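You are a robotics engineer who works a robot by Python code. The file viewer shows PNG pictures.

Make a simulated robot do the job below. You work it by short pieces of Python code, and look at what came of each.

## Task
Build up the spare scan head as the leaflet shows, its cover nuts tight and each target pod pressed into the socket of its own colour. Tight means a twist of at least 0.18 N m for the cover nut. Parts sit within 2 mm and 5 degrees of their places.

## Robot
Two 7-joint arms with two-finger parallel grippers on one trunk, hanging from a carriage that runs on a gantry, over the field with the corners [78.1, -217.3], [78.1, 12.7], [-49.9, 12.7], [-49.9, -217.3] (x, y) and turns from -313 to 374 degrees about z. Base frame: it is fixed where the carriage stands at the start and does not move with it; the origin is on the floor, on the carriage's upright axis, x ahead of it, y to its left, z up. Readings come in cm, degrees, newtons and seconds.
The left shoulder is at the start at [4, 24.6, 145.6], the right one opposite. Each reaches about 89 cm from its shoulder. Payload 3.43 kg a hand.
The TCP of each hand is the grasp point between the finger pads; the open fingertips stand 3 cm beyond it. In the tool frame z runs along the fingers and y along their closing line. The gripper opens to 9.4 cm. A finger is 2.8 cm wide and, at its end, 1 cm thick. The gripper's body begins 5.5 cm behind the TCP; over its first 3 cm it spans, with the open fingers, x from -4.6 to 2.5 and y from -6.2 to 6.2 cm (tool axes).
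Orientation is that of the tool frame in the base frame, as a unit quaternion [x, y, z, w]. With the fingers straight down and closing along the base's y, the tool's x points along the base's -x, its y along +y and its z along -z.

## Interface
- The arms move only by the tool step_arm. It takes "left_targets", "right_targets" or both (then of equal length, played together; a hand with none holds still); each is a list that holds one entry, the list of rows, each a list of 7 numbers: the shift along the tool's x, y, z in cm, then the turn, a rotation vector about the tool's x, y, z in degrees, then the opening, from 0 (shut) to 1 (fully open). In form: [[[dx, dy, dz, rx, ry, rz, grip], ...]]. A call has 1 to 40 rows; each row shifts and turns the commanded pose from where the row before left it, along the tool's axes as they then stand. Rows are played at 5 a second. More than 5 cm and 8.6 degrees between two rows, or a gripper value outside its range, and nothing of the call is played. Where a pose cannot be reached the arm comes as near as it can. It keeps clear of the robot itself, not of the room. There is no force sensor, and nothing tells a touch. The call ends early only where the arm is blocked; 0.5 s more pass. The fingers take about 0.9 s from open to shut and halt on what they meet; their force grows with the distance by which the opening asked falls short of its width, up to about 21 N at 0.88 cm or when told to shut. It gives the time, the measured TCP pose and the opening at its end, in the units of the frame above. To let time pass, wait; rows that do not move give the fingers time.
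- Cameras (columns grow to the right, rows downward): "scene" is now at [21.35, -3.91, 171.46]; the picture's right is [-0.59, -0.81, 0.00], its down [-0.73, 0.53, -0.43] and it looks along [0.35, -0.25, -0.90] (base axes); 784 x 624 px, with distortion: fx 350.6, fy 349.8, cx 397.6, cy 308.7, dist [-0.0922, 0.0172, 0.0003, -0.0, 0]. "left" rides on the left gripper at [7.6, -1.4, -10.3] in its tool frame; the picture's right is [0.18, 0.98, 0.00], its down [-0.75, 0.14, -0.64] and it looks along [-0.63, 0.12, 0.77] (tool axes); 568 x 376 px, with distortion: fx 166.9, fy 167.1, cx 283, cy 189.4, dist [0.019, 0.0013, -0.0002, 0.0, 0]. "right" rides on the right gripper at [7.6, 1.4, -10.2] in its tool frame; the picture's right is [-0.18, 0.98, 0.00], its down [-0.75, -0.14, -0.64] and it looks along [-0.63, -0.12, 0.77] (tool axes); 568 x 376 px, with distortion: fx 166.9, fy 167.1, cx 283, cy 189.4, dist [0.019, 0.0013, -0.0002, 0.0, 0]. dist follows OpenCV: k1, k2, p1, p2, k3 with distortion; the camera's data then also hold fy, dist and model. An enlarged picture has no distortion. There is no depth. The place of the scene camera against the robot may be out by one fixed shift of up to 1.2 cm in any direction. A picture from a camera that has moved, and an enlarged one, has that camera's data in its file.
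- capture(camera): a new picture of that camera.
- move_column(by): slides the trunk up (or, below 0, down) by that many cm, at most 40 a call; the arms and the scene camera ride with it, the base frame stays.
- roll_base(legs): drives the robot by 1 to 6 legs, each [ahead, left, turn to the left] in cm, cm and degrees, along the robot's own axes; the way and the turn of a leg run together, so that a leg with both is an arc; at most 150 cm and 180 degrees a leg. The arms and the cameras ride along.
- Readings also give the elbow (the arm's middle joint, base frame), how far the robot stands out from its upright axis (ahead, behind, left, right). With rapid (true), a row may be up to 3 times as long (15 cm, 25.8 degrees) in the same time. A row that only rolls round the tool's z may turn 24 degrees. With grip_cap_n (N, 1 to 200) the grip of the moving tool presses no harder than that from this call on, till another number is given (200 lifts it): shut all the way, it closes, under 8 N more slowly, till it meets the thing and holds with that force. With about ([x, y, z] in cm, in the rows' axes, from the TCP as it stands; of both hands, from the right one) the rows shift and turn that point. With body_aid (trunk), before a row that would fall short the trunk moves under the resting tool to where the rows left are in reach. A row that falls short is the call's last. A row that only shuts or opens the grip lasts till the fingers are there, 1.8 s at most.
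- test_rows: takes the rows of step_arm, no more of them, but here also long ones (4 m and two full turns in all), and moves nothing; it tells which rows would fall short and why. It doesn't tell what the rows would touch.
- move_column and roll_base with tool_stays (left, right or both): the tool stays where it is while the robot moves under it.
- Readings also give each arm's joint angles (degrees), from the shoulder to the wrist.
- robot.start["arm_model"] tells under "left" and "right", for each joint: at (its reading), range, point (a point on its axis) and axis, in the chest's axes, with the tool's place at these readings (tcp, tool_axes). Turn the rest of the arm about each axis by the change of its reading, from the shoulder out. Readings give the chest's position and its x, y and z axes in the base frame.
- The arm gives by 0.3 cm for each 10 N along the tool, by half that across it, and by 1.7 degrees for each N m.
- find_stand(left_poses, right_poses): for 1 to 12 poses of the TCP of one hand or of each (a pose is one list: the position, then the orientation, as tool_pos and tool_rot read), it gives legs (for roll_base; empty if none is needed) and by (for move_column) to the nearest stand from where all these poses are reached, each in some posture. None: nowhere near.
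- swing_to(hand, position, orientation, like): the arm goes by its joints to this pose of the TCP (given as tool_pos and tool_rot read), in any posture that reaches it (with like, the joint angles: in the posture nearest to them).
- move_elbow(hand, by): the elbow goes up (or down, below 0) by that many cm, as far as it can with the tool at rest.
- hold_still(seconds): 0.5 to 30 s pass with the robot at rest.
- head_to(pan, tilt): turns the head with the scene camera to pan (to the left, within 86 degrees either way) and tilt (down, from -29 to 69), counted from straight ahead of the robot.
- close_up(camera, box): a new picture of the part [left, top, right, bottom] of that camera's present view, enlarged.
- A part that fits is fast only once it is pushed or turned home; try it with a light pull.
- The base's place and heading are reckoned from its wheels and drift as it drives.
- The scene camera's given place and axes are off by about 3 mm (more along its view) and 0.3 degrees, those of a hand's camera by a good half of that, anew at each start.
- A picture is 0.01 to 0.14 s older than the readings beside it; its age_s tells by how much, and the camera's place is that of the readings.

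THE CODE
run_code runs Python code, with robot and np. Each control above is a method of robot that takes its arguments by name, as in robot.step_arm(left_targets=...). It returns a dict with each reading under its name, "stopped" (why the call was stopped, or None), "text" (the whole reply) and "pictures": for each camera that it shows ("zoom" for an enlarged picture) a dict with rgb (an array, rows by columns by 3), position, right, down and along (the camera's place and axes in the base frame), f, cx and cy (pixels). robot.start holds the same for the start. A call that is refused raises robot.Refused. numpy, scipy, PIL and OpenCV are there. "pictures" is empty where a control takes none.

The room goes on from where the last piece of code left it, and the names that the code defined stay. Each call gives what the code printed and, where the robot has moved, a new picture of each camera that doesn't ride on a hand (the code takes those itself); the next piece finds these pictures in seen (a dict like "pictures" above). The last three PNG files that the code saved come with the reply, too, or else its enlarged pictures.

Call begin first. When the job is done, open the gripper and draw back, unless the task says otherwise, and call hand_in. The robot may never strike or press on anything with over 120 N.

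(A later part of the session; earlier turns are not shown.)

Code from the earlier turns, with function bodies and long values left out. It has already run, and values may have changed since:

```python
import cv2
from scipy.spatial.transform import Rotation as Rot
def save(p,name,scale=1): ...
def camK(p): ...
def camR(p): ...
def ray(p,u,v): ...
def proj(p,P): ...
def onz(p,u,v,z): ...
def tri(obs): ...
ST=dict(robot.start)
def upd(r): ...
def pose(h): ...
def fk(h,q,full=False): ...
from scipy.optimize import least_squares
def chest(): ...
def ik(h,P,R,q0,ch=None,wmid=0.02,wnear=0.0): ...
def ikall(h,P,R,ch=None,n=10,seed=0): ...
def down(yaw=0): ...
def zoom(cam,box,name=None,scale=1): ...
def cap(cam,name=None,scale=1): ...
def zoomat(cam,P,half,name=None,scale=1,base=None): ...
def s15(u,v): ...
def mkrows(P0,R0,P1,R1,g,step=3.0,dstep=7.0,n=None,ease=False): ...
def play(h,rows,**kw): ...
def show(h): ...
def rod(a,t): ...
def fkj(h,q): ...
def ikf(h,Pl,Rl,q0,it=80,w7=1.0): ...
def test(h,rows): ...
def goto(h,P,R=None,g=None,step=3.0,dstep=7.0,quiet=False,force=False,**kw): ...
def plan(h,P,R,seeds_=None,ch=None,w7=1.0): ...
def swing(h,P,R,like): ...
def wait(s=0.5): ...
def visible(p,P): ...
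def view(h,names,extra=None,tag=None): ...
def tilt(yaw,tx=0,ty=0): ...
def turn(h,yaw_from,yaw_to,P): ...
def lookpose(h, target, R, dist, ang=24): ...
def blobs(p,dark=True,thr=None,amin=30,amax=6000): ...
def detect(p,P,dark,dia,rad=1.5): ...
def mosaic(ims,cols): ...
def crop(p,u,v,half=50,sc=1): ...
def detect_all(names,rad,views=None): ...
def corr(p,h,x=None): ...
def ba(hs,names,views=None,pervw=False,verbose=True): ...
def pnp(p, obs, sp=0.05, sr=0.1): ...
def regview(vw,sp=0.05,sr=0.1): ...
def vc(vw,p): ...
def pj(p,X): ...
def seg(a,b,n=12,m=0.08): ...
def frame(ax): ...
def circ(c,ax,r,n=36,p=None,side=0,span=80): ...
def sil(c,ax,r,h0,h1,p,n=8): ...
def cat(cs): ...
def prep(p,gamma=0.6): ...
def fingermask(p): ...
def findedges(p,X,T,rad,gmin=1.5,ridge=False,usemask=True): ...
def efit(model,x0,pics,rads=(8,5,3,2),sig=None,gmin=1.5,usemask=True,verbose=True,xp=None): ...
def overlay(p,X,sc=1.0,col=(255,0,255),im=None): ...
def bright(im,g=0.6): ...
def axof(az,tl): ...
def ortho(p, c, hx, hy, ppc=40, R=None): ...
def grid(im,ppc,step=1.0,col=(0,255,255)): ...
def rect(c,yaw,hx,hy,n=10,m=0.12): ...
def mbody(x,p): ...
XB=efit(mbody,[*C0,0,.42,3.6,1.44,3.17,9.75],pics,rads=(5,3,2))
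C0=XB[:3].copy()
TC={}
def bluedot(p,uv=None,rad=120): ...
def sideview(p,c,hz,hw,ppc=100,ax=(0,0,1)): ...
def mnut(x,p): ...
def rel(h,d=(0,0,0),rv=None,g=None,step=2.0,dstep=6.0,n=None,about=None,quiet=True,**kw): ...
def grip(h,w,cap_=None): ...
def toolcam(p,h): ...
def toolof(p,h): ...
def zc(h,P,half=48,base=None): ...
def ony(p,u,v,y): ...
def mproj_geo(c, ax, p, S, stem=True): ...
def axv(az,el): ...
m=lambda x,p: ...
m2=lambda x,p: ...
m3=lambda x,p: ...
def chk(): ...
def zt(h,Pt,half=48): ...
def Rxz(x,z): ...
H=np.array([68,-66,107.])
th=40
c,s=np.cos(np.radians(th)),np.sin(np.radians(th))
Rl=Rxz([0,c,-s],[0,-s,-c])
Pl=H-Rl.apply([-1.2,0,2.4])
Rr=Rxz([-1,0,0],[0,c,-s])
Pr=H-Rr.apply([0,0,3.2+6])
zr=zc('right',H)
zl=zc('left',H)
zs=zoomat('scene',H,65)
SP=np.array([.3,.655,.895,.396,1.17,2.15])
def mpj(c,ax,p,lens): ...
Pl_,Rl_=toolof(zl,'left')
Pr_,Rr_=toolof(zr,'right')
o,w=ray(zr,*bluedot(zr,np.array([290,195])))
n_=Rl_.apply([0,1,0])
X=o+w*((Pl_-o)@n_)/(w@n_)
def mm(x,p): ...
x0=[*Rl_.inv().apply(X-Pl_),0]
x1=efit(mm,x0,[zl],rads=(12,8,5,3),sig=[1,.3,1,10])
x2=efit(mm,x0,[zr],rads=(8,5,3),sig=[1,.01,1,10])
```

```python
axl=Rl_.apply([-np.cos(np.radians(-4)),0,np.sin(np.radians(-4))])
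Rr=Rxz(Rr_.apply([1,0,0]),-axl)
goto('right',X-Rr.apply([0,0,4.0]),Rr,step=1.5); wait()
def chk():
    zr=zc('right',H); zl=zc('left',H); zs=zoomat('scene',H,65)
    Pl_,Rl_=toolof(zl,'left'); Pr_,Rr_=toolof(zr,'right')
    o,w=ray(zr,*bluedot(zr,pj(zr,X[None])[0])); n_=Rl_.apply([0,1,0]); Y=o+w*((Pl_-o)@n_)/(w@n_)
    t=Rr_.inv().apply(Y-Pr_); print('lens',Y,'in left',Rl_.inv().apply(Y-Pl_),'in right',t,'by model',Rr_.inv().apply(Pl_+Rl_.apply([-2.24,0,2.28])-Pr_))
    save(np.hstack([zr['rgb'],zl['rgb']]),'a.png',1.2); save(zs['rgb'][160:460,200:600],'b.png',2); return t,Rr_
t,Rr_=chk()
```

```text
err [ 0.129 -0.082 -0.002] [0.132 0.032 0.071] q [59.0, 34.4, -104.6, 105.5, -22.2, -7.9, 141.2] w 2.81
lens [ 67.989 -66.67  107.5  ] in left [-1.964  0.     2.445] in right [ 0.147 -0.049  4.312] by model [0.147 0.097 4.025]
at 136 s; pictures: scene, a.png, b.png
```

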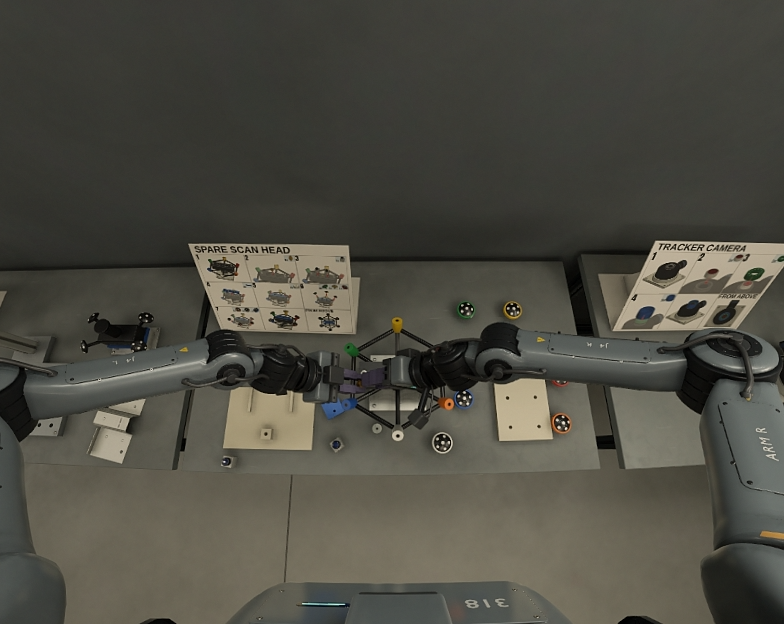

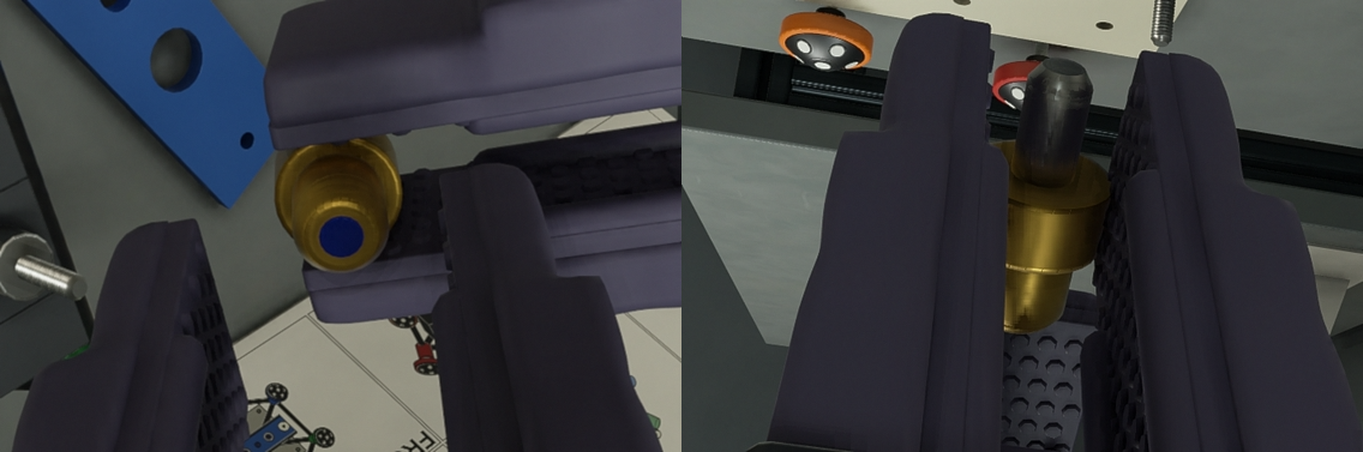

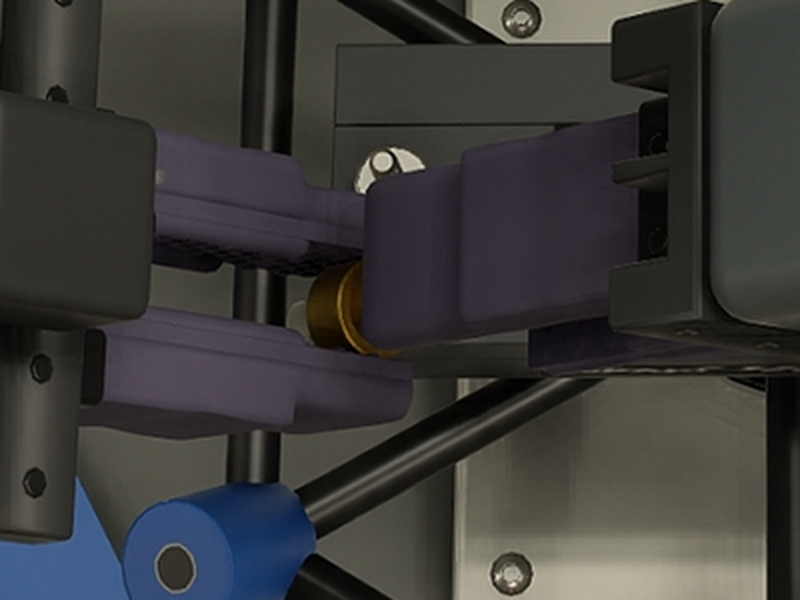

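```python
def inhand_proj(x0,h='right',name='a.png',sig=[1,1,1,2,2]):
    z=toolcam(zt(h,[x0[0],x0[1],x0[2]+1]),h)
    def m(x,p):
        ax=np.array([np.radians(x[3]),np.radians(x[4]),-1]); ax/=np.linalg.norm(ax); c=x[:3]
        return cat([circ(c,ax,SP[0],20),circ(c-ax*(SP[4]+.05),ax,SP[2],24,p,-1,110)]+sil(c,ax,SP[2],-SP[5]+.1,-SP[4]-.1,p,8)+sil(c,ax,SP[1],-SP[4]+.5,-.3,p,4))
    o,w=ray(z,*bluedot(z,pj(z,np.array([x0[:3]]))[0])); c=o+w*(x0[2]-o[2])/w[2]
    x=efit(m,[*c,0,0],[z],rads=(6,4,3),sig=sig)
    save(overlay(z,m(x,z)[0],1.6),name); return x
x=inhand_proj([.15,0,4.2])
rel('right',Rr_.apply([0.13,0,1.3]),step=.5); wait(); show('right')
t,Rr_=chk()
x=inhand_proj([0,0,2.9],name='c.png')
```

```text
fit [0.214 0.061 4.029 0.527 1.701] 
  sd [0.06  0.012 0.064 2.067 0.458] n 41 inl 0.85 med 0.29
right [ 68.12 -68.79 109.66] rot vs down [46.156  0.    -0.118] w 2.81 q [57.8, 32.6, -104.6, 103.6, -21.7, -8.1, 140.6] t 137.8
lens [ 67.998 -66.57  107.344] in left [-1.787 -0.     2.501] in right [ 0.021 -0.07   3.156] by model [0.021 0.12  2.689]
Traceback (most recent call last):
  File "code40", line 13, in <module>
    x=inhand_proj([0,0,2.9],name='c.png')
  File "code40", line 7, in inhand_proj
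    o,w=ray(z,*bluedot(z,pj(z,np.array([x0[:3]]))[0])); c=o+w*(x0[2]-o[2])/w[2]
               ~~~~~~~^^^^^^^^^^^^^^^^^^^^^^^^^^^^^^^
  File "code27", line 6, in bluedot
    k=min([i for i in range(1,n) if 60<st[i,4]<3000],key=lambda i:np.linalg.norm(ce[i]-uv)); return ce[k]
ValueError: min() iterable argument is empty
at 138 s; pictures: scene, a.png, b.png
```

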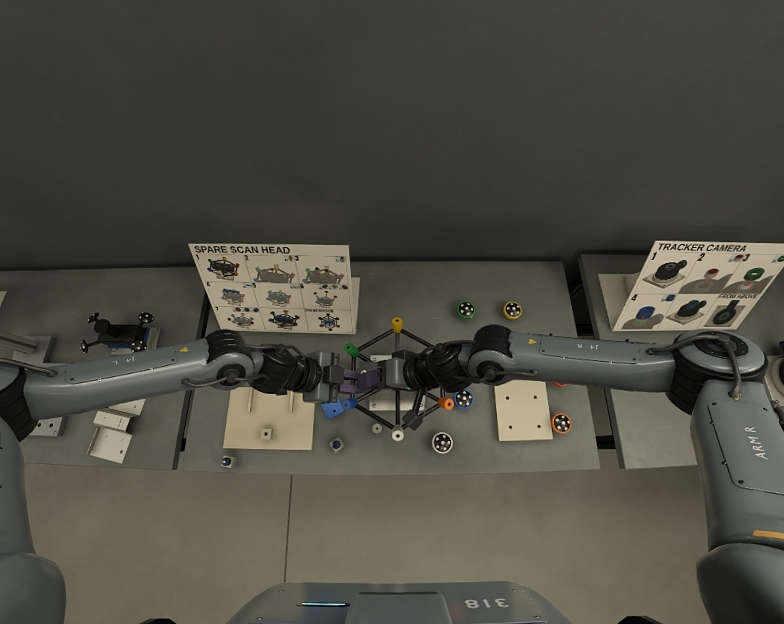

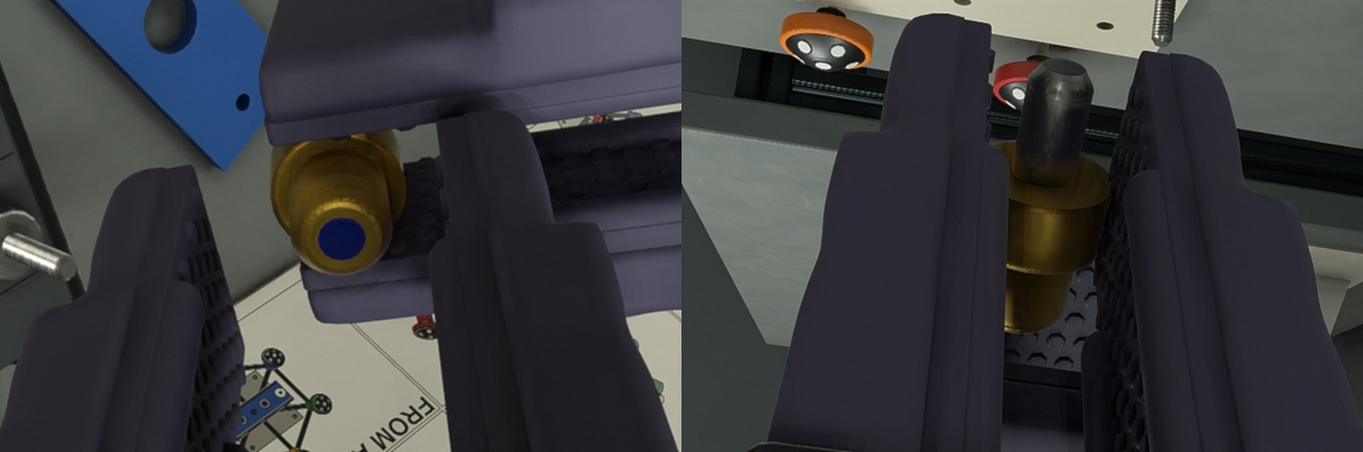

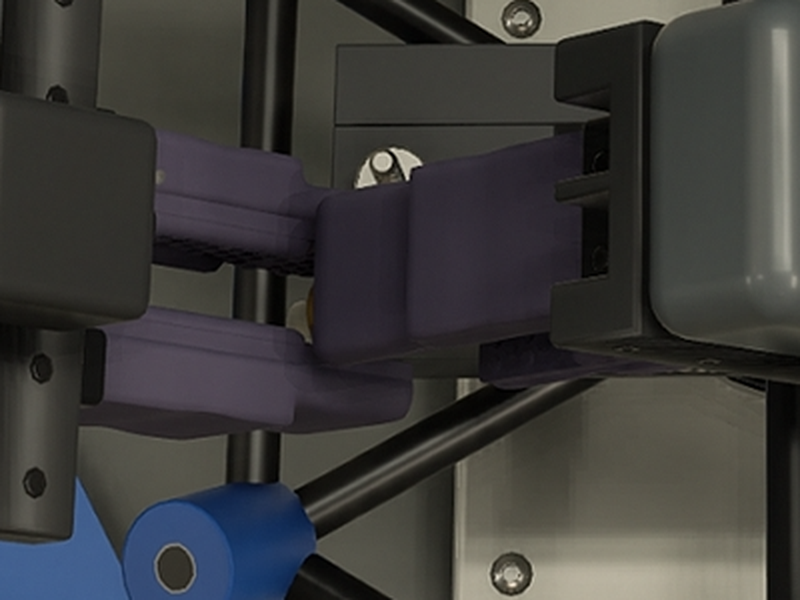

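```python
def bluedot(p,uv=None):
    a=cv2.GaussianBlur(p['rgb'].astype(np.float32),(0,0),1); m=((a[...,2]>a[...,0]*1.6+8)&(a[...,2]>a[...,1]*1.4+8)).astype(np.uint8)
    n,lab,st,ce=cv2.connectedComponentsWithStats(m)
    uv=np.array([284,188]) if uv is None else uv
    k=min([i for i in range(1,n) if 60<st[i,4]<3000],key=lambda i:np.linalg.norm(ce[i]-uv)); return ce[k]
x=inhand_proj([0,0,2.75],name='c.png')
grip('right',2.0)
rel('right',Rr_.apply([0.08,0.08,0.4]),step=.2); wait(); show('right'); show('left')
t,Rr_=chk()
x=inhand_proj([0,0,2.35],name='c.png')
```

```text
fit [0.164 0.087 2.616 0.162 1.2  ] 
  sd [0.052 0.012 0.059 1.834 0.512] n 37 inl 0.89 med 0.24
width 1.99
right [ 68.07 -68.37 109.3 ] rot vs down [46.156  0.    -0.118] w 1.99 q [57.5, 32.0, -104.6, 103.2, -21.5, -8.4, 140.5] t 140.1
left [ 67.87 -63.55 108.03] rot vs down [-31.322 -31.322 -86.072] w 1.67 q [61.2, 50.0, -109.0, 108.9, -24.1, -2.5, 43.5] t 140.1
lens [ 67.987 -66.727 107.728] in left [-2.154  0.     2.307] in right [-0.028  0.037  2.358] by model [-0.028  0.058  2.271]
fit [0.031 0.037 2.189 0.49  1.146] 
  sd [0.068 0.012 0.079 2.209 0.504] n 35 inl 0.8 med 0.64
at 140 s; pictures: scene, a.png, b.png, c.png
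```

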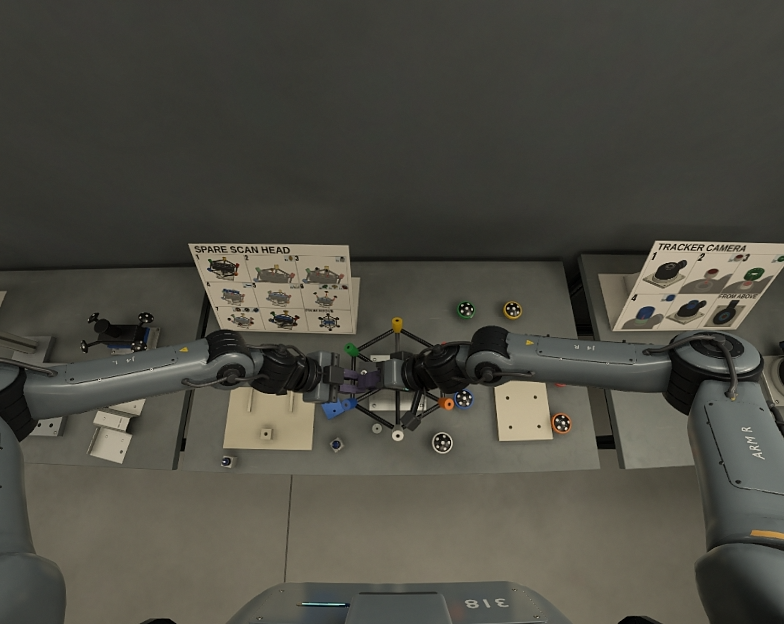

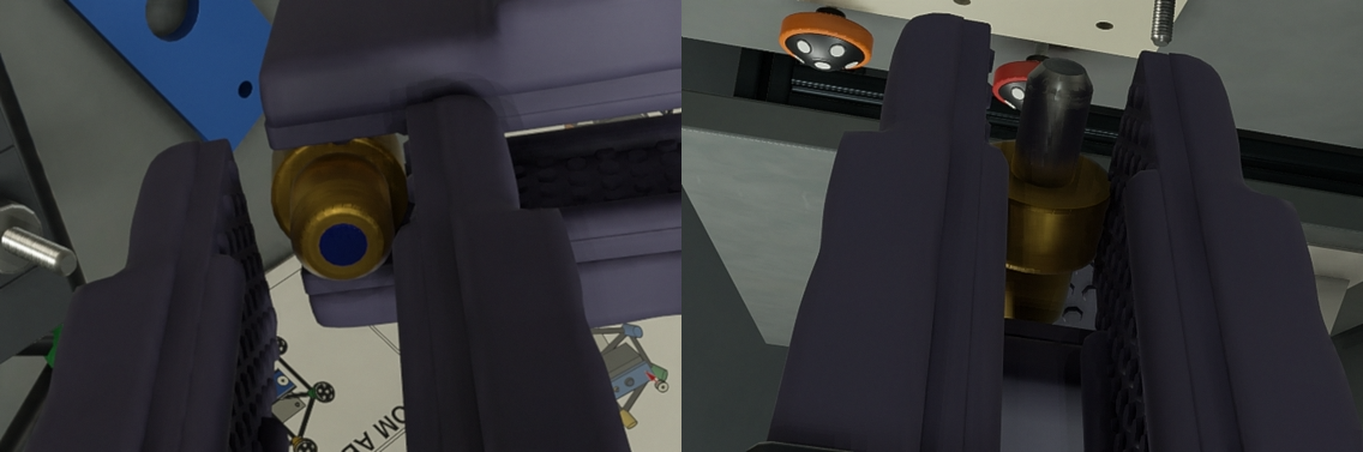

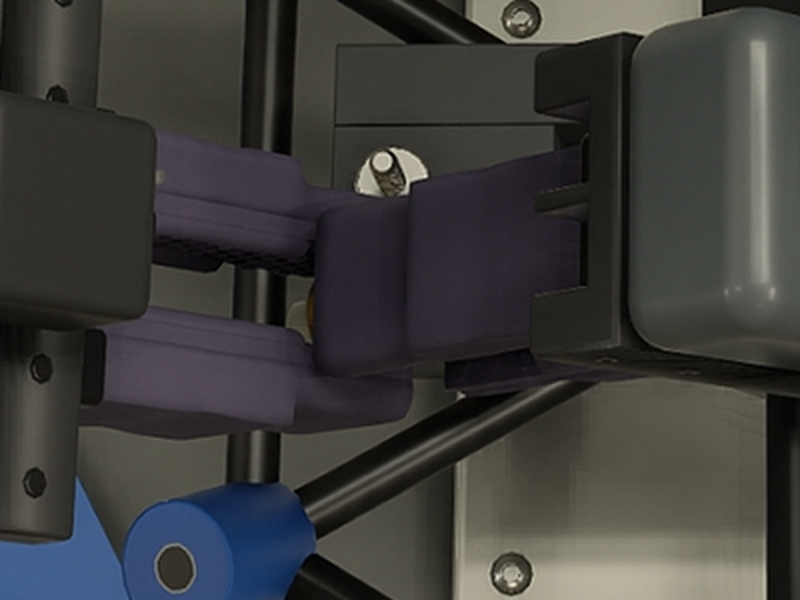

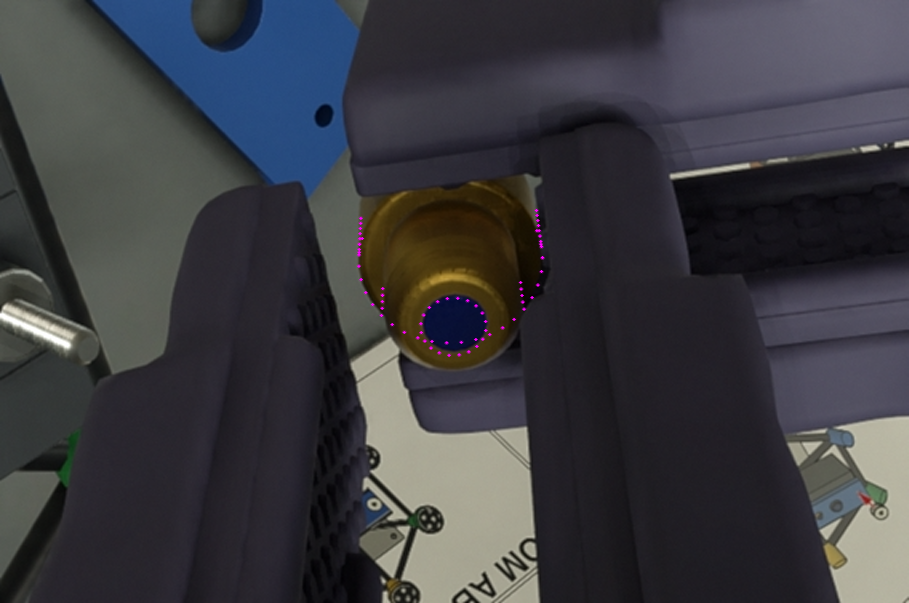

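```python
grip('right',0,7); wait(); grip('right',0,200); wait()
t,Rr_=chk(); show('right'); show('left')
```

```text
width 1.23
width 1.17
lens [ 67.996 -66.723 107.68 ] in left [-2.118 -0.     2.328] in right [-0.034 -0.041  2.399] by model [-0.034 -0.001  2.275]
right [ 68.07 -68.34 109.33] rot vs down [46.262  0.    -0.118] w 1.16 q [57.4, 32.0, -104.5, 103.2, -21.4, -8.3, 140.5] t 143.0
left [ 67.87 -63.55 108.02] rot vs down [-31.322 -31.322 -86.072] w 1.67 q [61.2, 50.0, -109.0, 108.8, -24.1, -2.5, 43.5] t 143.0
at 143 s; pictures: scene, a.png, b.png
```

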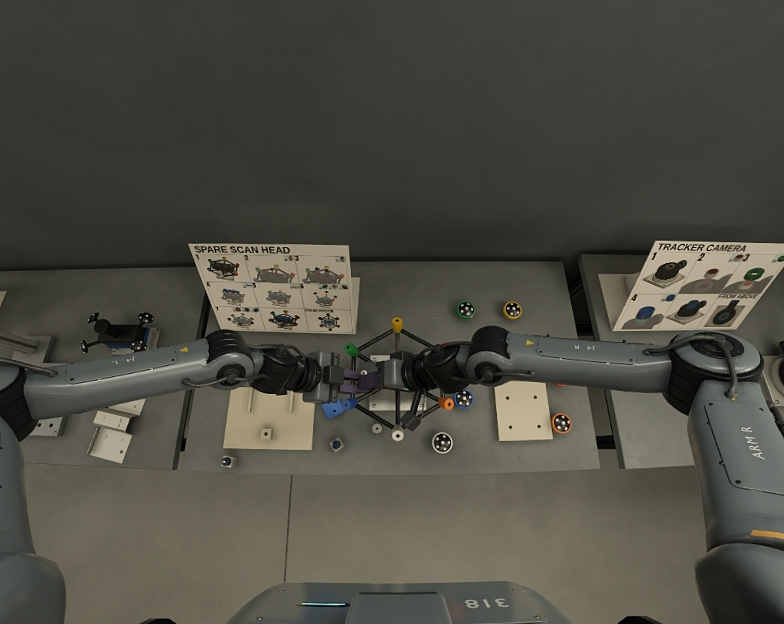

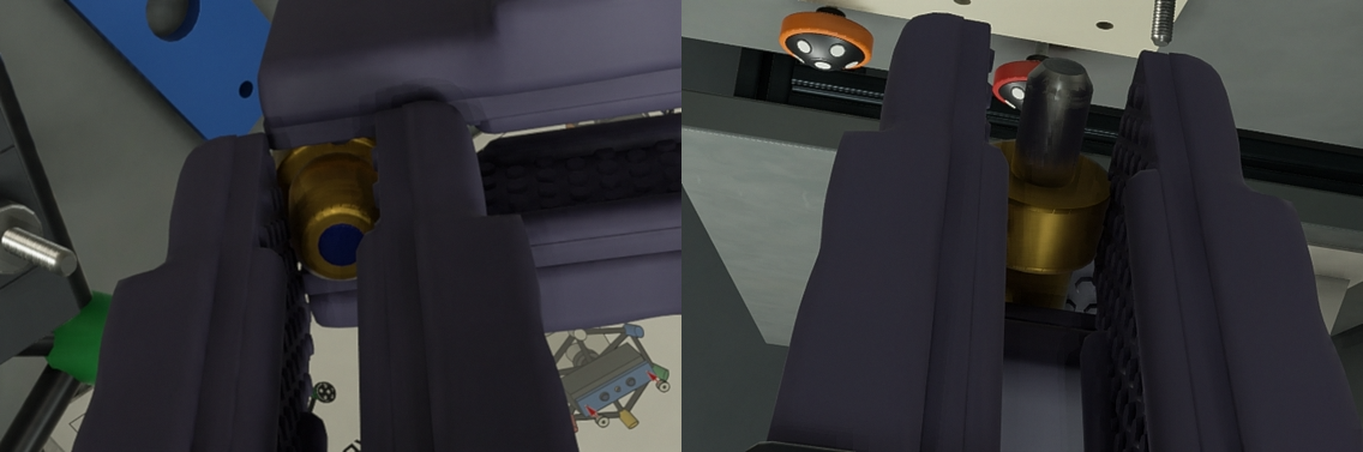

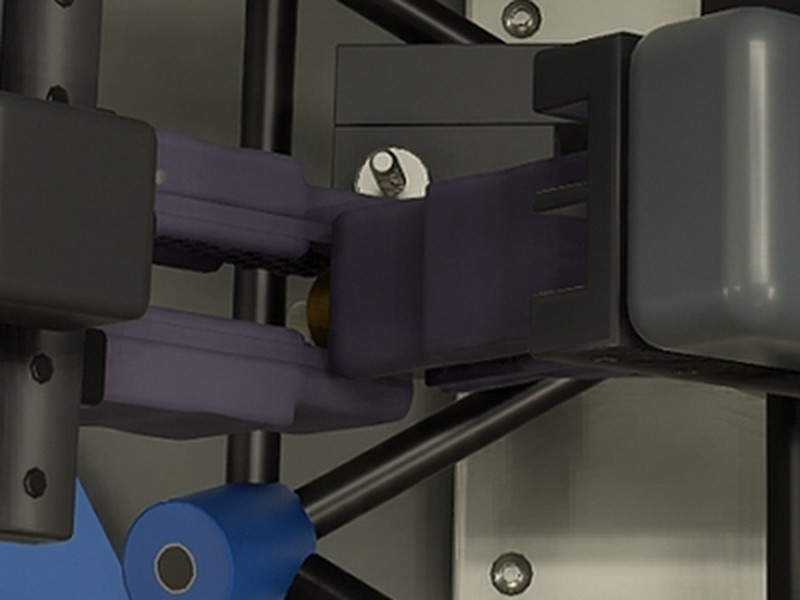

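```python
grip('left',5.0); wait()
rel('left',Rl_.apply([1.0,0,-3.0]),step=1.0); wait()
x=inhand_proj([0,0,2.25],name='c.png')
Pr_,Rr_=toolof(corr(cap('right'),'right'),'right')
zl=zc('left',Pr_+Rr_.apply([0,0,4]))
def mside(x,p):
    ax=np.array([np.radians(x[3]),np.radians(x[4]),-1]); ax/=np.linalg.norm(ax); ax=Rr_.apply(ax); c=Pr_+Rr_.apply(x[:3])
    return cat(sil(c,ax,SP[2],-SP[5]+.1,-SP[4]-.1,p,8)+sil(c,ax,SP[3],-SP[5]-1.1,-SP[5]-.1,p,10)+[circ(c-ax*SP[5],ax,SP[2],14,p,1,60),circ(c-ax*(SP[4]+.03),ax,SP[2],10,p,1,50)])
xs=efit(mside,[0,0,2.25,0,0],[zl],rads=(16,10,6,3),sig=[1,.05,1,10,.5])
save(overlay(zl,mside(xs,zl)[0],1.6),'a.png')
```

```text
width 4.96
fit [ 0.115 -0.099  1.996 -0.84  -6.073] 
  sd [0.308 0.079 0.52  1.347 0.708] n 20 inl 0.6 med 0.57
fit [ 0.114 -0.013  2.251 -0.464 -2.624] 
  sd [0.019 0.053 0.061 0.437 1.751] n 58 inl 0.86 med 0.43
at 146 s; pictures: scene, c.png, a.png
```

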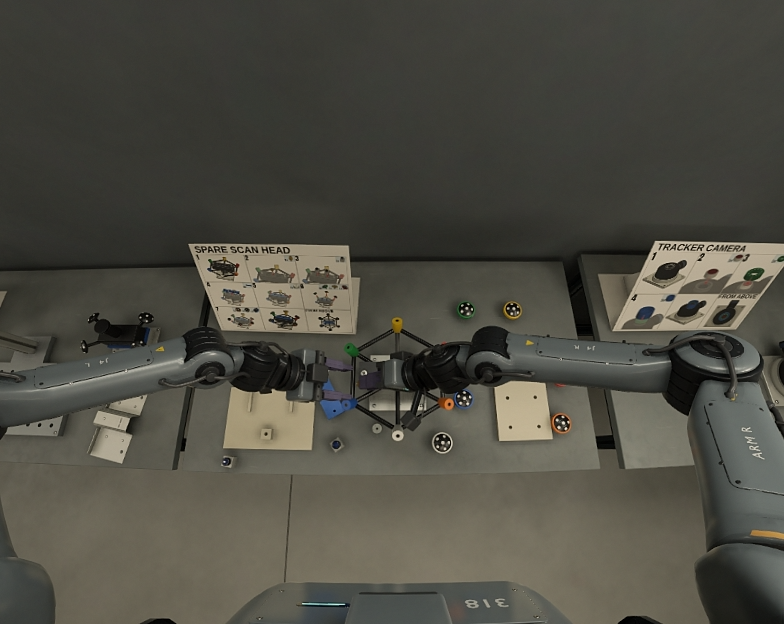

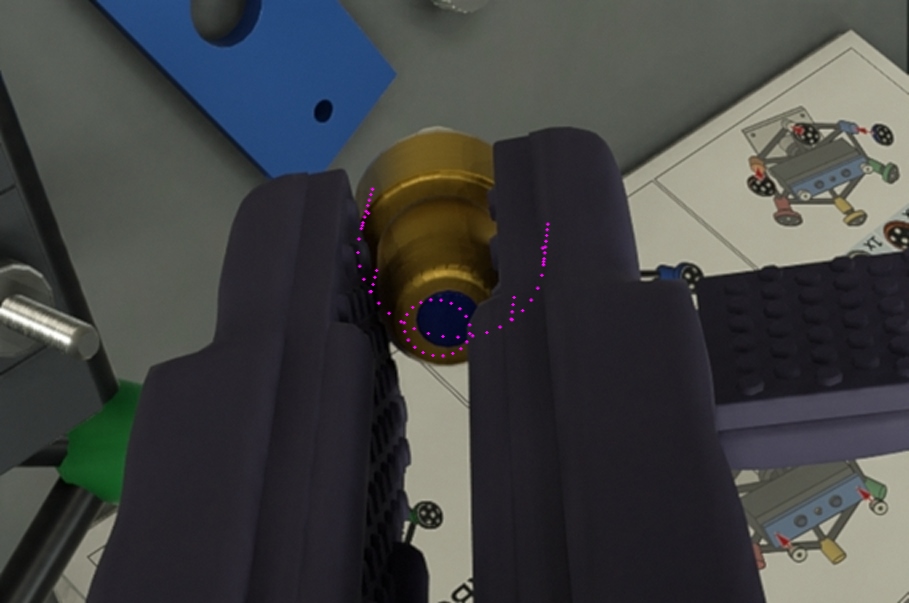

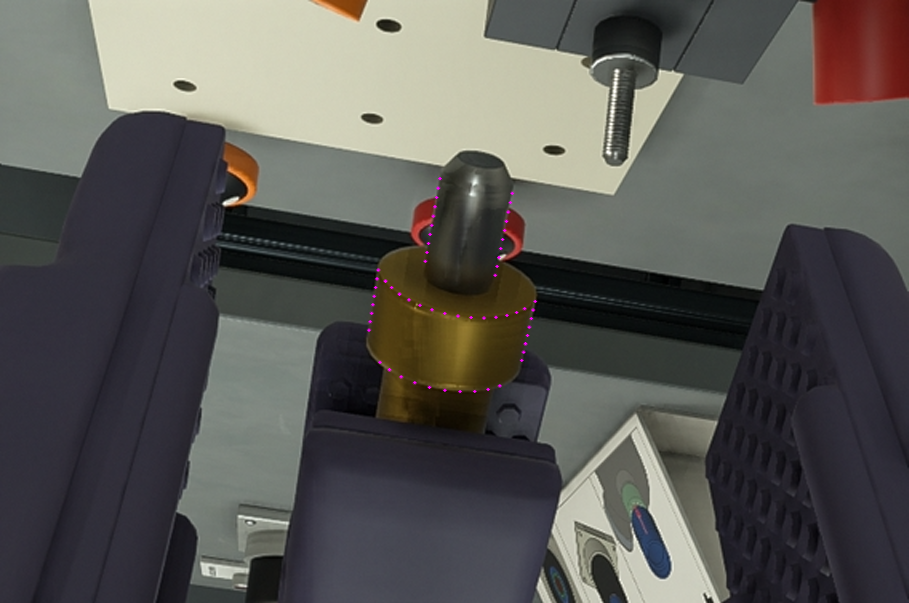

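```python
Robs=Rxz([0,c,-s],[0,-s,-c])
goto('left',np.array([66,-43.5,106.5])-Robs.apply(TC['left'][0]),Robs,g=1.0)
ZT=C0[2]
Rins=down(20)
goto('right',[C0[0],C0[1],106],Rins,step=2)
goto('right',C0+[0,0,1.0]-Rins.apply([0.05,0,5.75]),Rins,step=1.5); wait()
def bodyedges():
    return mbody(XB,None)
def regbody(p,model=None,rads=(10,6,4,2),sig=(.1,.1,.1,.12,.12,.12),verbose=True,mask=None):
    X,T=model or bodyedges()
    if mask is not None: k=mask(X); X,T=X[k],T[k]
    R=camR(p); t=np.array(p['position'])
    def m(x,p_):
        dR=R@Rot.from_rotvec(np.radians(x[3:])).as_matrix().T@R.T
        return (X-t-R@x[:3])@dR.T+t, T@dR.T
    x=efit(m,np.zeros(6),[p],rads=rads,sig=sig,verbose=verbose)
    return corr(p,None,x)
zr=regbody(zc('right',C0+[0,0,1],70)); zl=regbody(zc('left',C0+[0,0,1]))
save(np.hstack([overlay(zr,bodyedges()[0]),overlay(zl,bodyedges()[0])]),'a.png',1.3)
```

```text
err [-0.014 -0.155  0.082] [ 0.082 -0.062  0.54 ] q [57.9, 55.8, -111.8, 102.0, -19.9, 6.2, 34.7] w 9.37
err [-0.284  0.005  0.19 ] [-0.206 -0.153  0.169] q [73.3, 5.8, -113.9, 85.2, -63.6, -14.5, 149.4] w 1.16
err [ 0.269 -0.212 -0.016] [0.093 0.133 0.149] q [68.0, 3.2, -117.6, 75.1, -56.9, -14.1, 143.0] w 1.16
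fit [-0.191 -0.105  0.023  0.02   0.428  0.133] 
  sd [0.12  0.042 0.025 0.127 0.343 0.114] n 114 inl 0.9 med 0.23
fit [-0.031  0.042 -0.012 -0.012 -0.034  0.071] 
  sd [0.049 0.066 0.055 0.082 0.074 0.204] n 139 inl 0.94 med 0.2
at 151 s; pictures: scene, a.png
```

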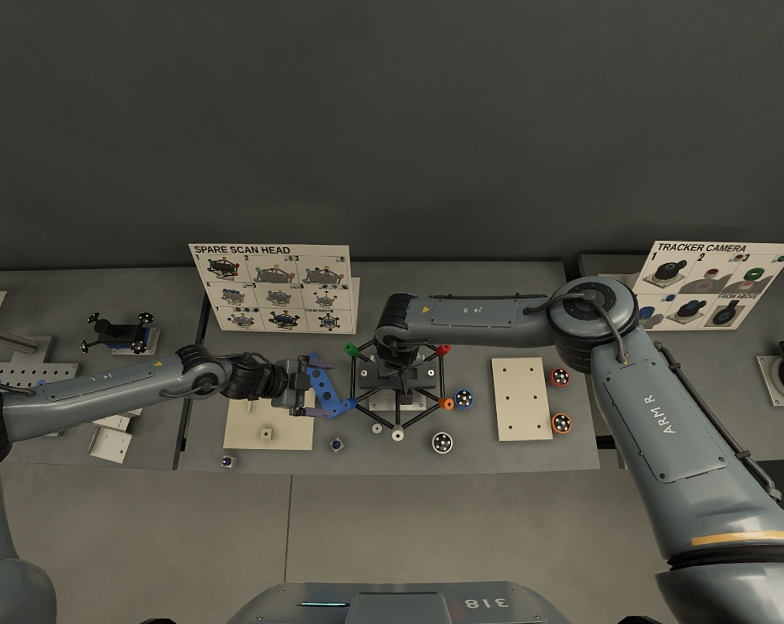

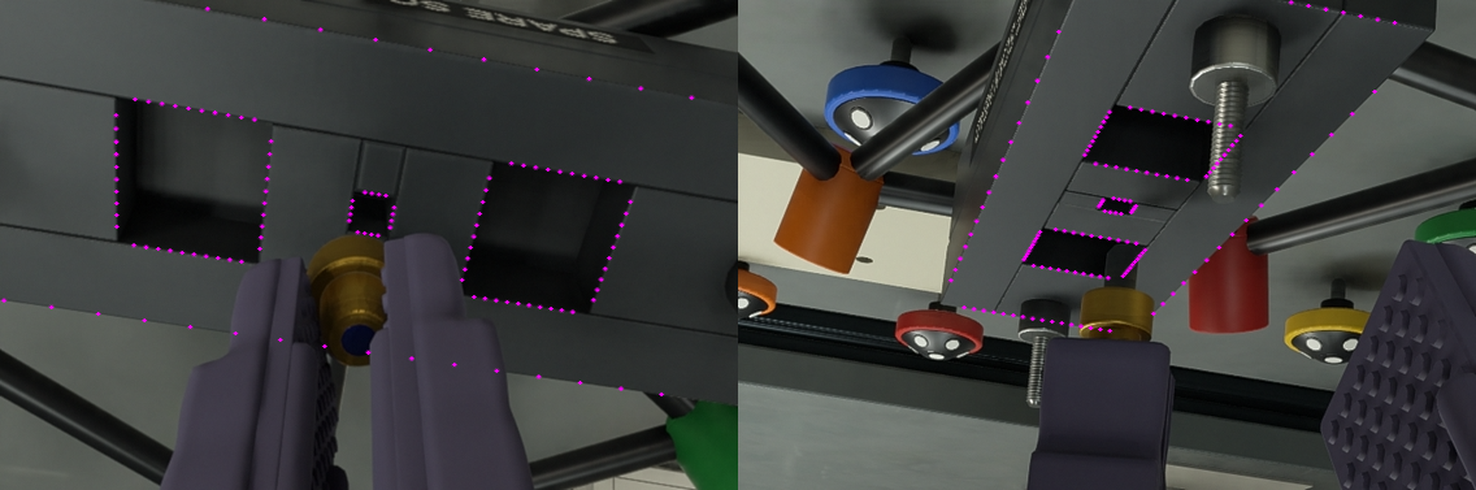

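```python
def efit(model,x0,pics,rads=(8,5,3,2),sig=None,gmin=1.5,usemask=True,verbose=True,xp=None):
    x=np.array(x0,float); sig=np.ones(len(x))*10 if sig is None else np.array(sig,float); xp=x.copy() if xp is None else np.array(xp,float)
    for rad in rads:
        E=[findedges(p,*model(x,p),rad,gmin,usemask=usemask) for p in pics]; cc=max(0.8,rad/3)
        def raw(y): return np.concatenate([(((pj(p,model(y,p)[0])-e[0])*e[1]).sum(1))[e[2]] for p,e in zip(pics,E)])
        def f(y):
            r=raw(y); return np.r_[np.sign(r)*cc*np.sqrt(np.log1p((r/cc)**2)),(y-xp)/sig]
        s=least_squares(f,x,x_scale=np.minimum(sig,1)); x=s.x
    r=raw(x); sd=np.sqrt(np.diag(np.linalg.pinv(s.jac.T@s.jac)))
    if verbose: print('fit',x,'sd',sd,'n',len(r),'inl',round((np.abs(r)<1).mean(),2),'med',round(np.median(np.abs(r)),2))
    return x
def projstate(x0):
    zr=regbody(zc('right',C0+[0,0,1],70),verbose=False); zl=regbody(zc('left',C0+[0,0,1]),verbose=False)
    def m(x,p):   # x: collar bottom centre, tilts
        ax=np.array([np.radians(x[3]),np.radians(x[4]),1]); ax/=np.linalg.norm(ax); c=x[:3]+ax*SP[5]
        if p is zr: return cat([circ(c,ax,SP[0],16),circ(x[:3]+ax*.02,ax,SP[2],24,p,1,70),circ(c-ax*.22,ax,SP[1],14,p,-1,60)])
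        return cat(sil(c,ax,SP[2],-SP[5]+.1,-SP[4]-.1,p,10)+sil(c,ax,SP[3],-SP[5]-1.1,-SP[5]-.45,p,5)+[circ(x[:3]+ax*.02,ax,SP[2],16,p,1,70)])
    P,R=toolof(zr,'right'); g=P+R.apply([0.05,0,4.4]); print('by tool',g-C0,'tilt',np.degrees(R.apply([0,0,-1])[:2]))
    x=efit(m,[*g,0,0],[zr,zl],rads=(8,5,3,2),sig=[.5,.5,.5,1.5,1.5])
    ax=np.array([np.radians(x[3]),np.radians(x[4]),1]); print('collar',x[:3]-C0,'tip',x[:3]-ax*1.35-C0,'in tool',R.inv().apply(x[:3]-P))
    save(np.hstack([overlay(p,m(x,p)[0],3)[300:900,500:1200] for p in(zr,zl)]),'a.png'); return x[:3]-ax*1.35-C0,x
d,x=projstate(None)
```

```text
by tool [ 0.289 -0.19   2.323] tilt [0.22  0.033]
fit [ 72.892 -73.56   95.877  -0.417   1.083] sd [0.007 0.013 0.013 0.422 0.925] n 72 inl 0.86 med 0.27
collar [ 0.308 -0.234  2.322] tip [ 0.318 -0.26   0.972] in tool [ 0.047 -0.049  4.401]
at 151 s; pictures: a.png
```

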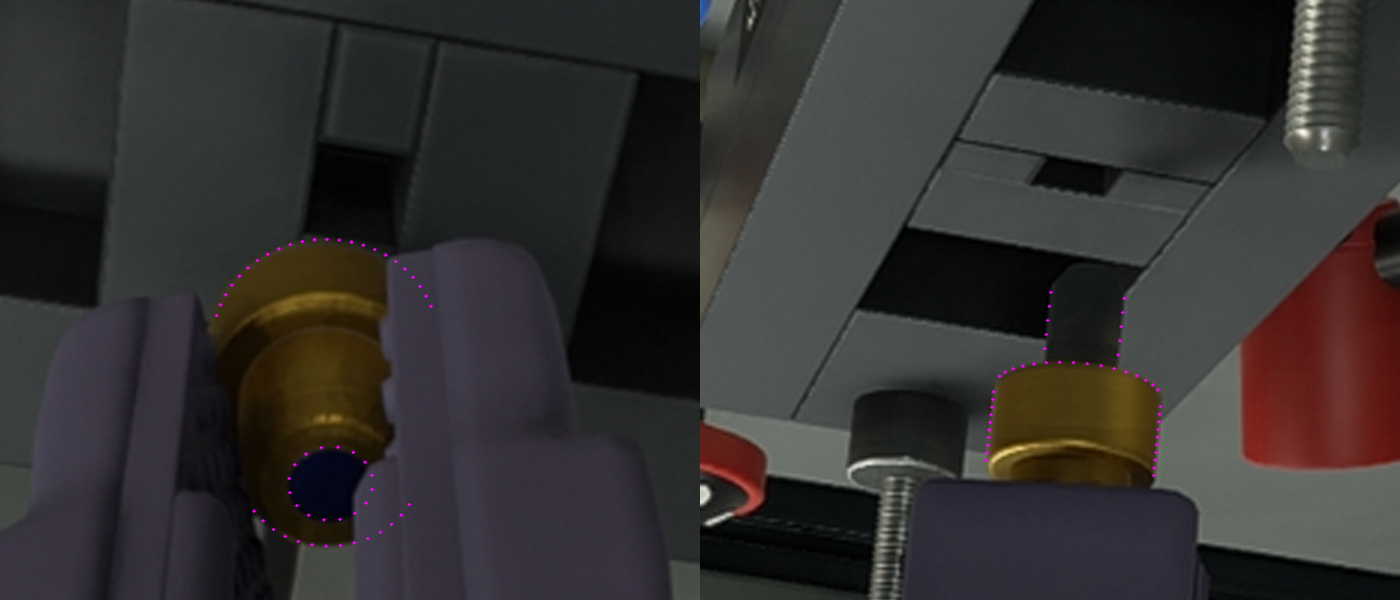

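```python
rel('right',-d+[0,0,0.6],n=2); wait(); d,x=projstate(None)
rel('right',-d+[0,0,0.2],n=2); wait(); d,x=projstate(None)
```

```text
by tool [-0.119  0.18   1.895] tilt [ 0.217 -0.009]
fit [ 72.496 -73.214  95.439  -0.714   0.872] sd [0.007 0.012 0.012 0.416 0.887] n 72 inl 0.94 med 0.25
collar [-0.088  0.111  1.884] tip [-0.071  0.09   0.534] in tool [ 0.045 -0.076  4.411]
by tool [-0.085  0.024  1.566] tilt [ 0.171 -0.089]
fit [ 72.529 -73.372  95.11   -0.761   0.852] sd [0.007 0.012 0.012 0.41  0.89 ] n 72 inl 0.96 med 0.25
collar [-0.055 -0.047  1.555] tip [-0.037 -0.067  0.205] in tool [ 0.046 -0.077  4.411]
at 154 s; pictures: scene, a.png
```

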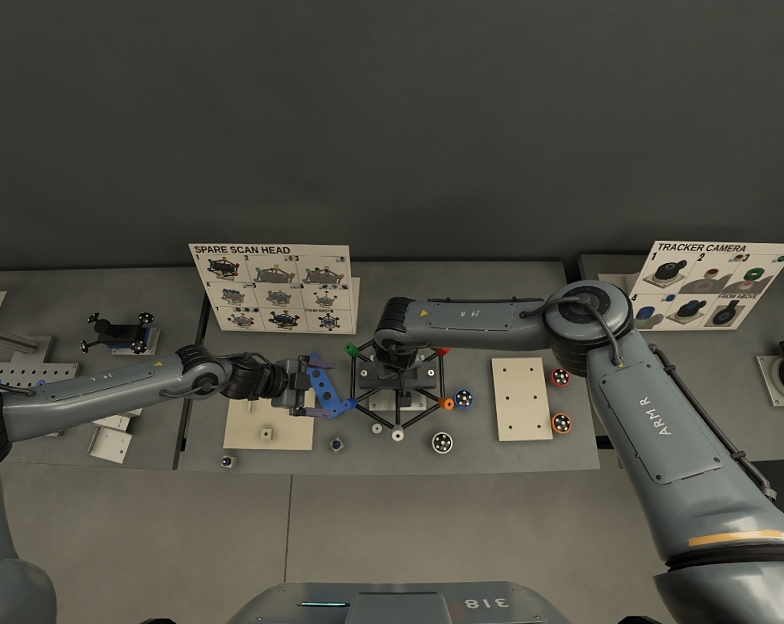

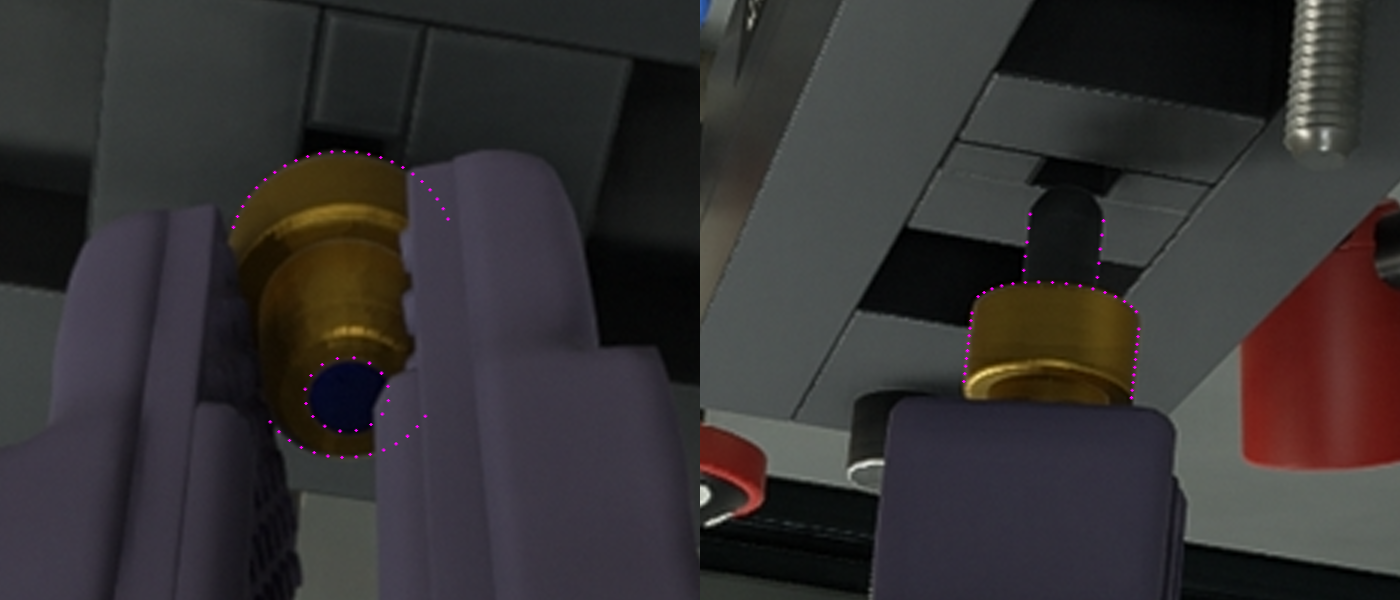

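```python
rel('right',[0.045,0.055,0],n=1); wait(); d,x=projstate(None)
rel('right',[-d[0],-d[1],-0.6],n=4); wait(); d,x=projstate(None); show('right')
```

```text
by tool [-0.097  0.136  1.563] tilt [ 0.192 -0.027]
fit [ 72.519 -73.261  95.102  -0.678   0.765] sd [0.007 0.013 0.013 0.43  0.943] n 70 inl 0.91 med 0.3
collar [-0.066  0.065  1.546] tip [-0.05   0.047  0.196] in tool [ 0.045 -0.078  4.417]
by tool [-0.03   0.12   0.992] tilt [ 0.224 -0.012]
fit [ 72.578 -73.28   94.544  -0.621   1.353] sd [0.007 0.012 0.012 0.422 0.899] n 70 inl 0.99 med 0.2
collar [-0.006  0.045  0.988] tip [ 0.009  0.013 -0.362] in tool [ 0.053 -0.079  4.404]
right [ 72.52 -73.21  98.98] rot vs down [ 0.115  0.115 20.036] w 1.16 q [66.4, 2.2, -118.1, 72.8, -55.9, -14.4, 141.9] t 156.4
at 156 s; pictures: scene, a.png
```

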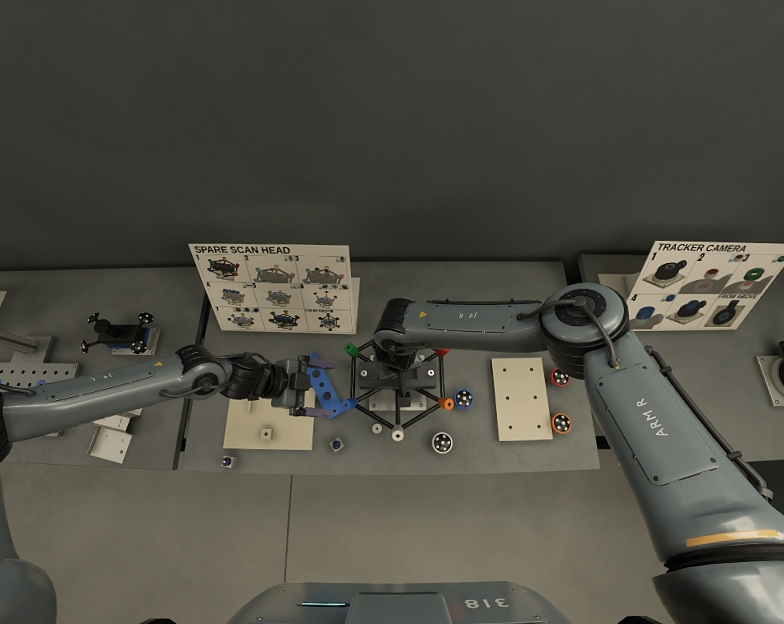

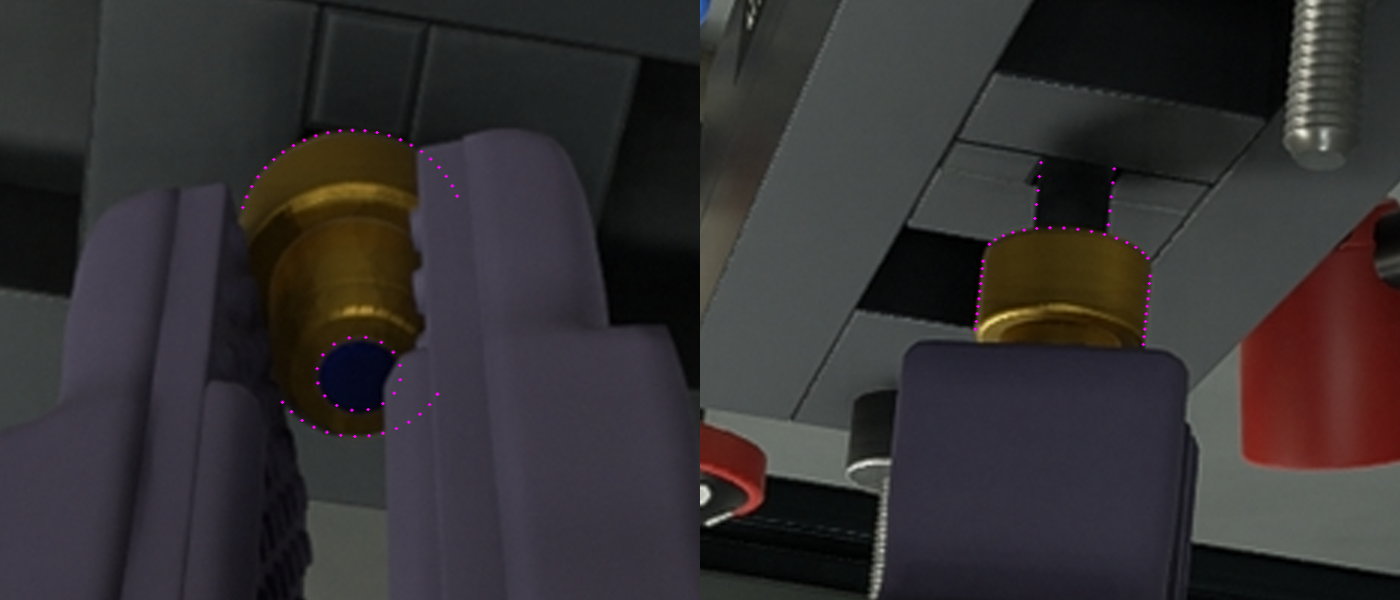

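```python
rel('right',[0,-0.03,-0.6],n=4); wait(); d,x=projstate(None); show('right')
rel('right',[0,0,-0.55],n=4); wait(); d,x=projstate(None); show('right')
```

```text
by tool [0.056 0.099 0.512] tilt [ 0.21  -0.147]
fit [ 72.623 -73.298  94.073   0.577   1.135] sd [0.007 0.012 0.012 0.461 0.917] n 68 inl 0.94 med 0.18
collar [0.039 0.027 0.517] tip [ 0.025  0.001 -0.833] in tool [ 0.091 -0.062  4.395]
right [ 72.61 -73.17  98.5 ] rot vs down [ 0.23   0.115 20.036] w 1.16 q [65.8, 2.0, -118.2, 71.8, -55.3, -14.3, 141.2] t 157.9
by tool [0.11  0.116 0.231] tilt [ 0.152 -0.089]
fit [ 72.643 -73.294  93.937   1.192   1.176] sd [0.008 0.012 0.013 0.549 1.001] n 60 inl 0.97 med 0.21
collar [0.059 0.031 0.382] tip [ 0.031  0.003 -0.968] in tool [ 0.128 -0.062  4.25 ]
right [ 72.66 -73.16  98.13] rot vs down [ 0.115  0.115 20.036] w 1.16 q [66.1, 1.4, -119.5, 71.2, -54.5, -13.6, 141.6] t 159.4
at 159 s; pictures: scene, a.png
```

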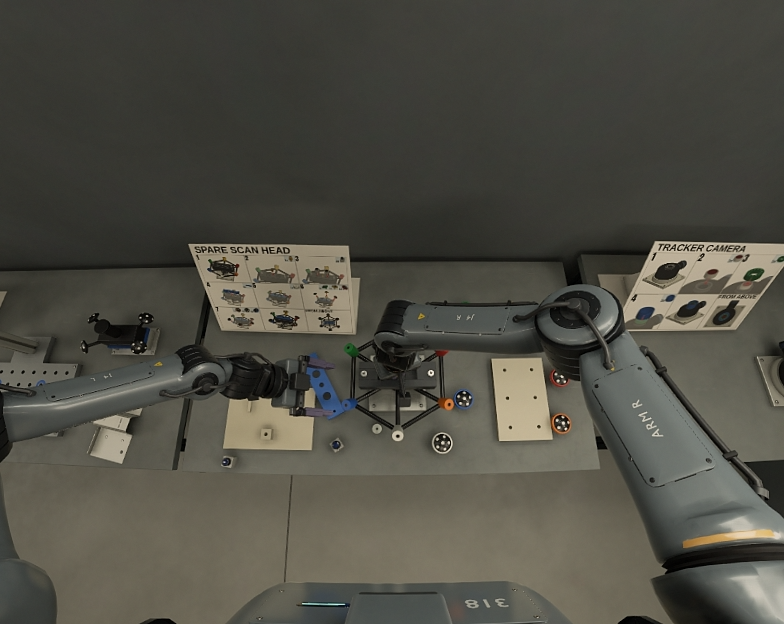

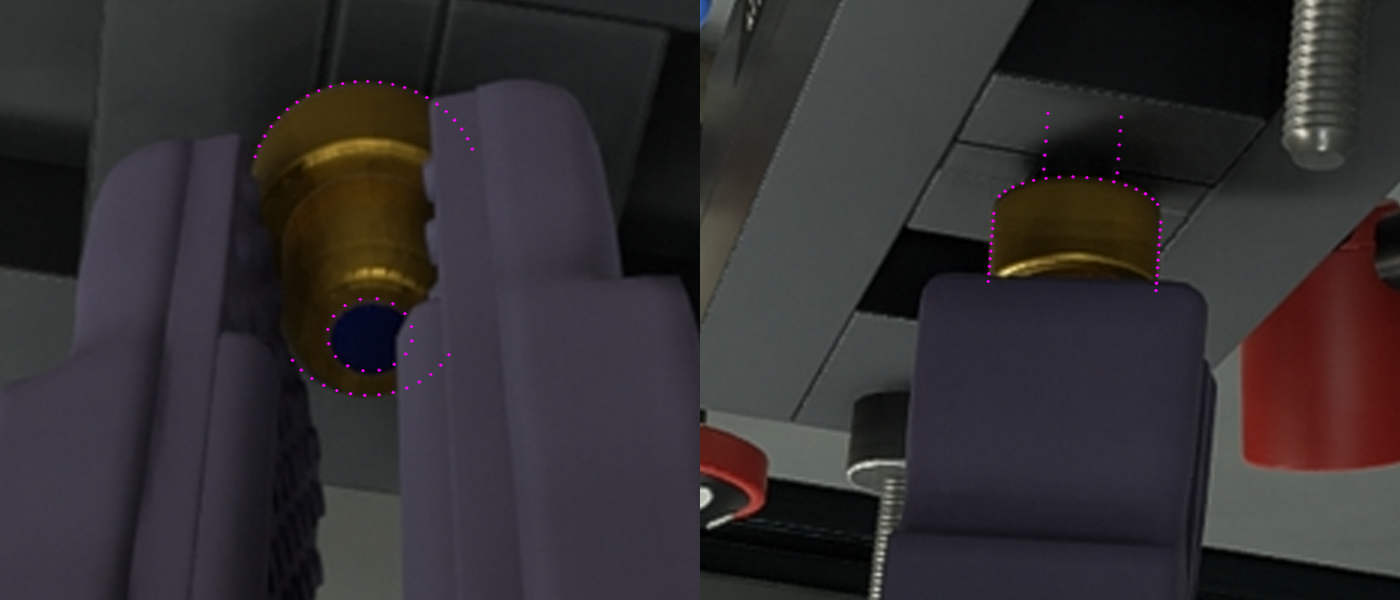

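```python
rel('right',[-0.07,-0.02,-0.45],n=4); wait(); d,x=projstate(None); show('right')
if x[2]-C0[2]>0.08:
    rel('right',[0,0,-0.35],n=3); wait(); d,x=projstate(None); show('right')
```

```text
by tool [ 0.089  0.075 -0.289] tilt [ 0.093 -0.186]
fit [ 72.633 -73.326  93.591  -0.246  -0.243] sd [0.008 0.013 0.014 0.56  1.034] n 55 inl 0.95 med 0.2
collar [ 0.049 -0.001  0.035] tip [ 0.054  0.005 -1.315] in tool [ 0.114 -0.056  4.075]
right [ 72.75 -73.31  97.61] rot vs down [ 0.115  0.    20.036] w 1.16 q [65.5, 1.2, -119.7, 70.3, -53.9, -13.5, 141.1] t 160.9
at 161 s; pictures: scene, a.png
```

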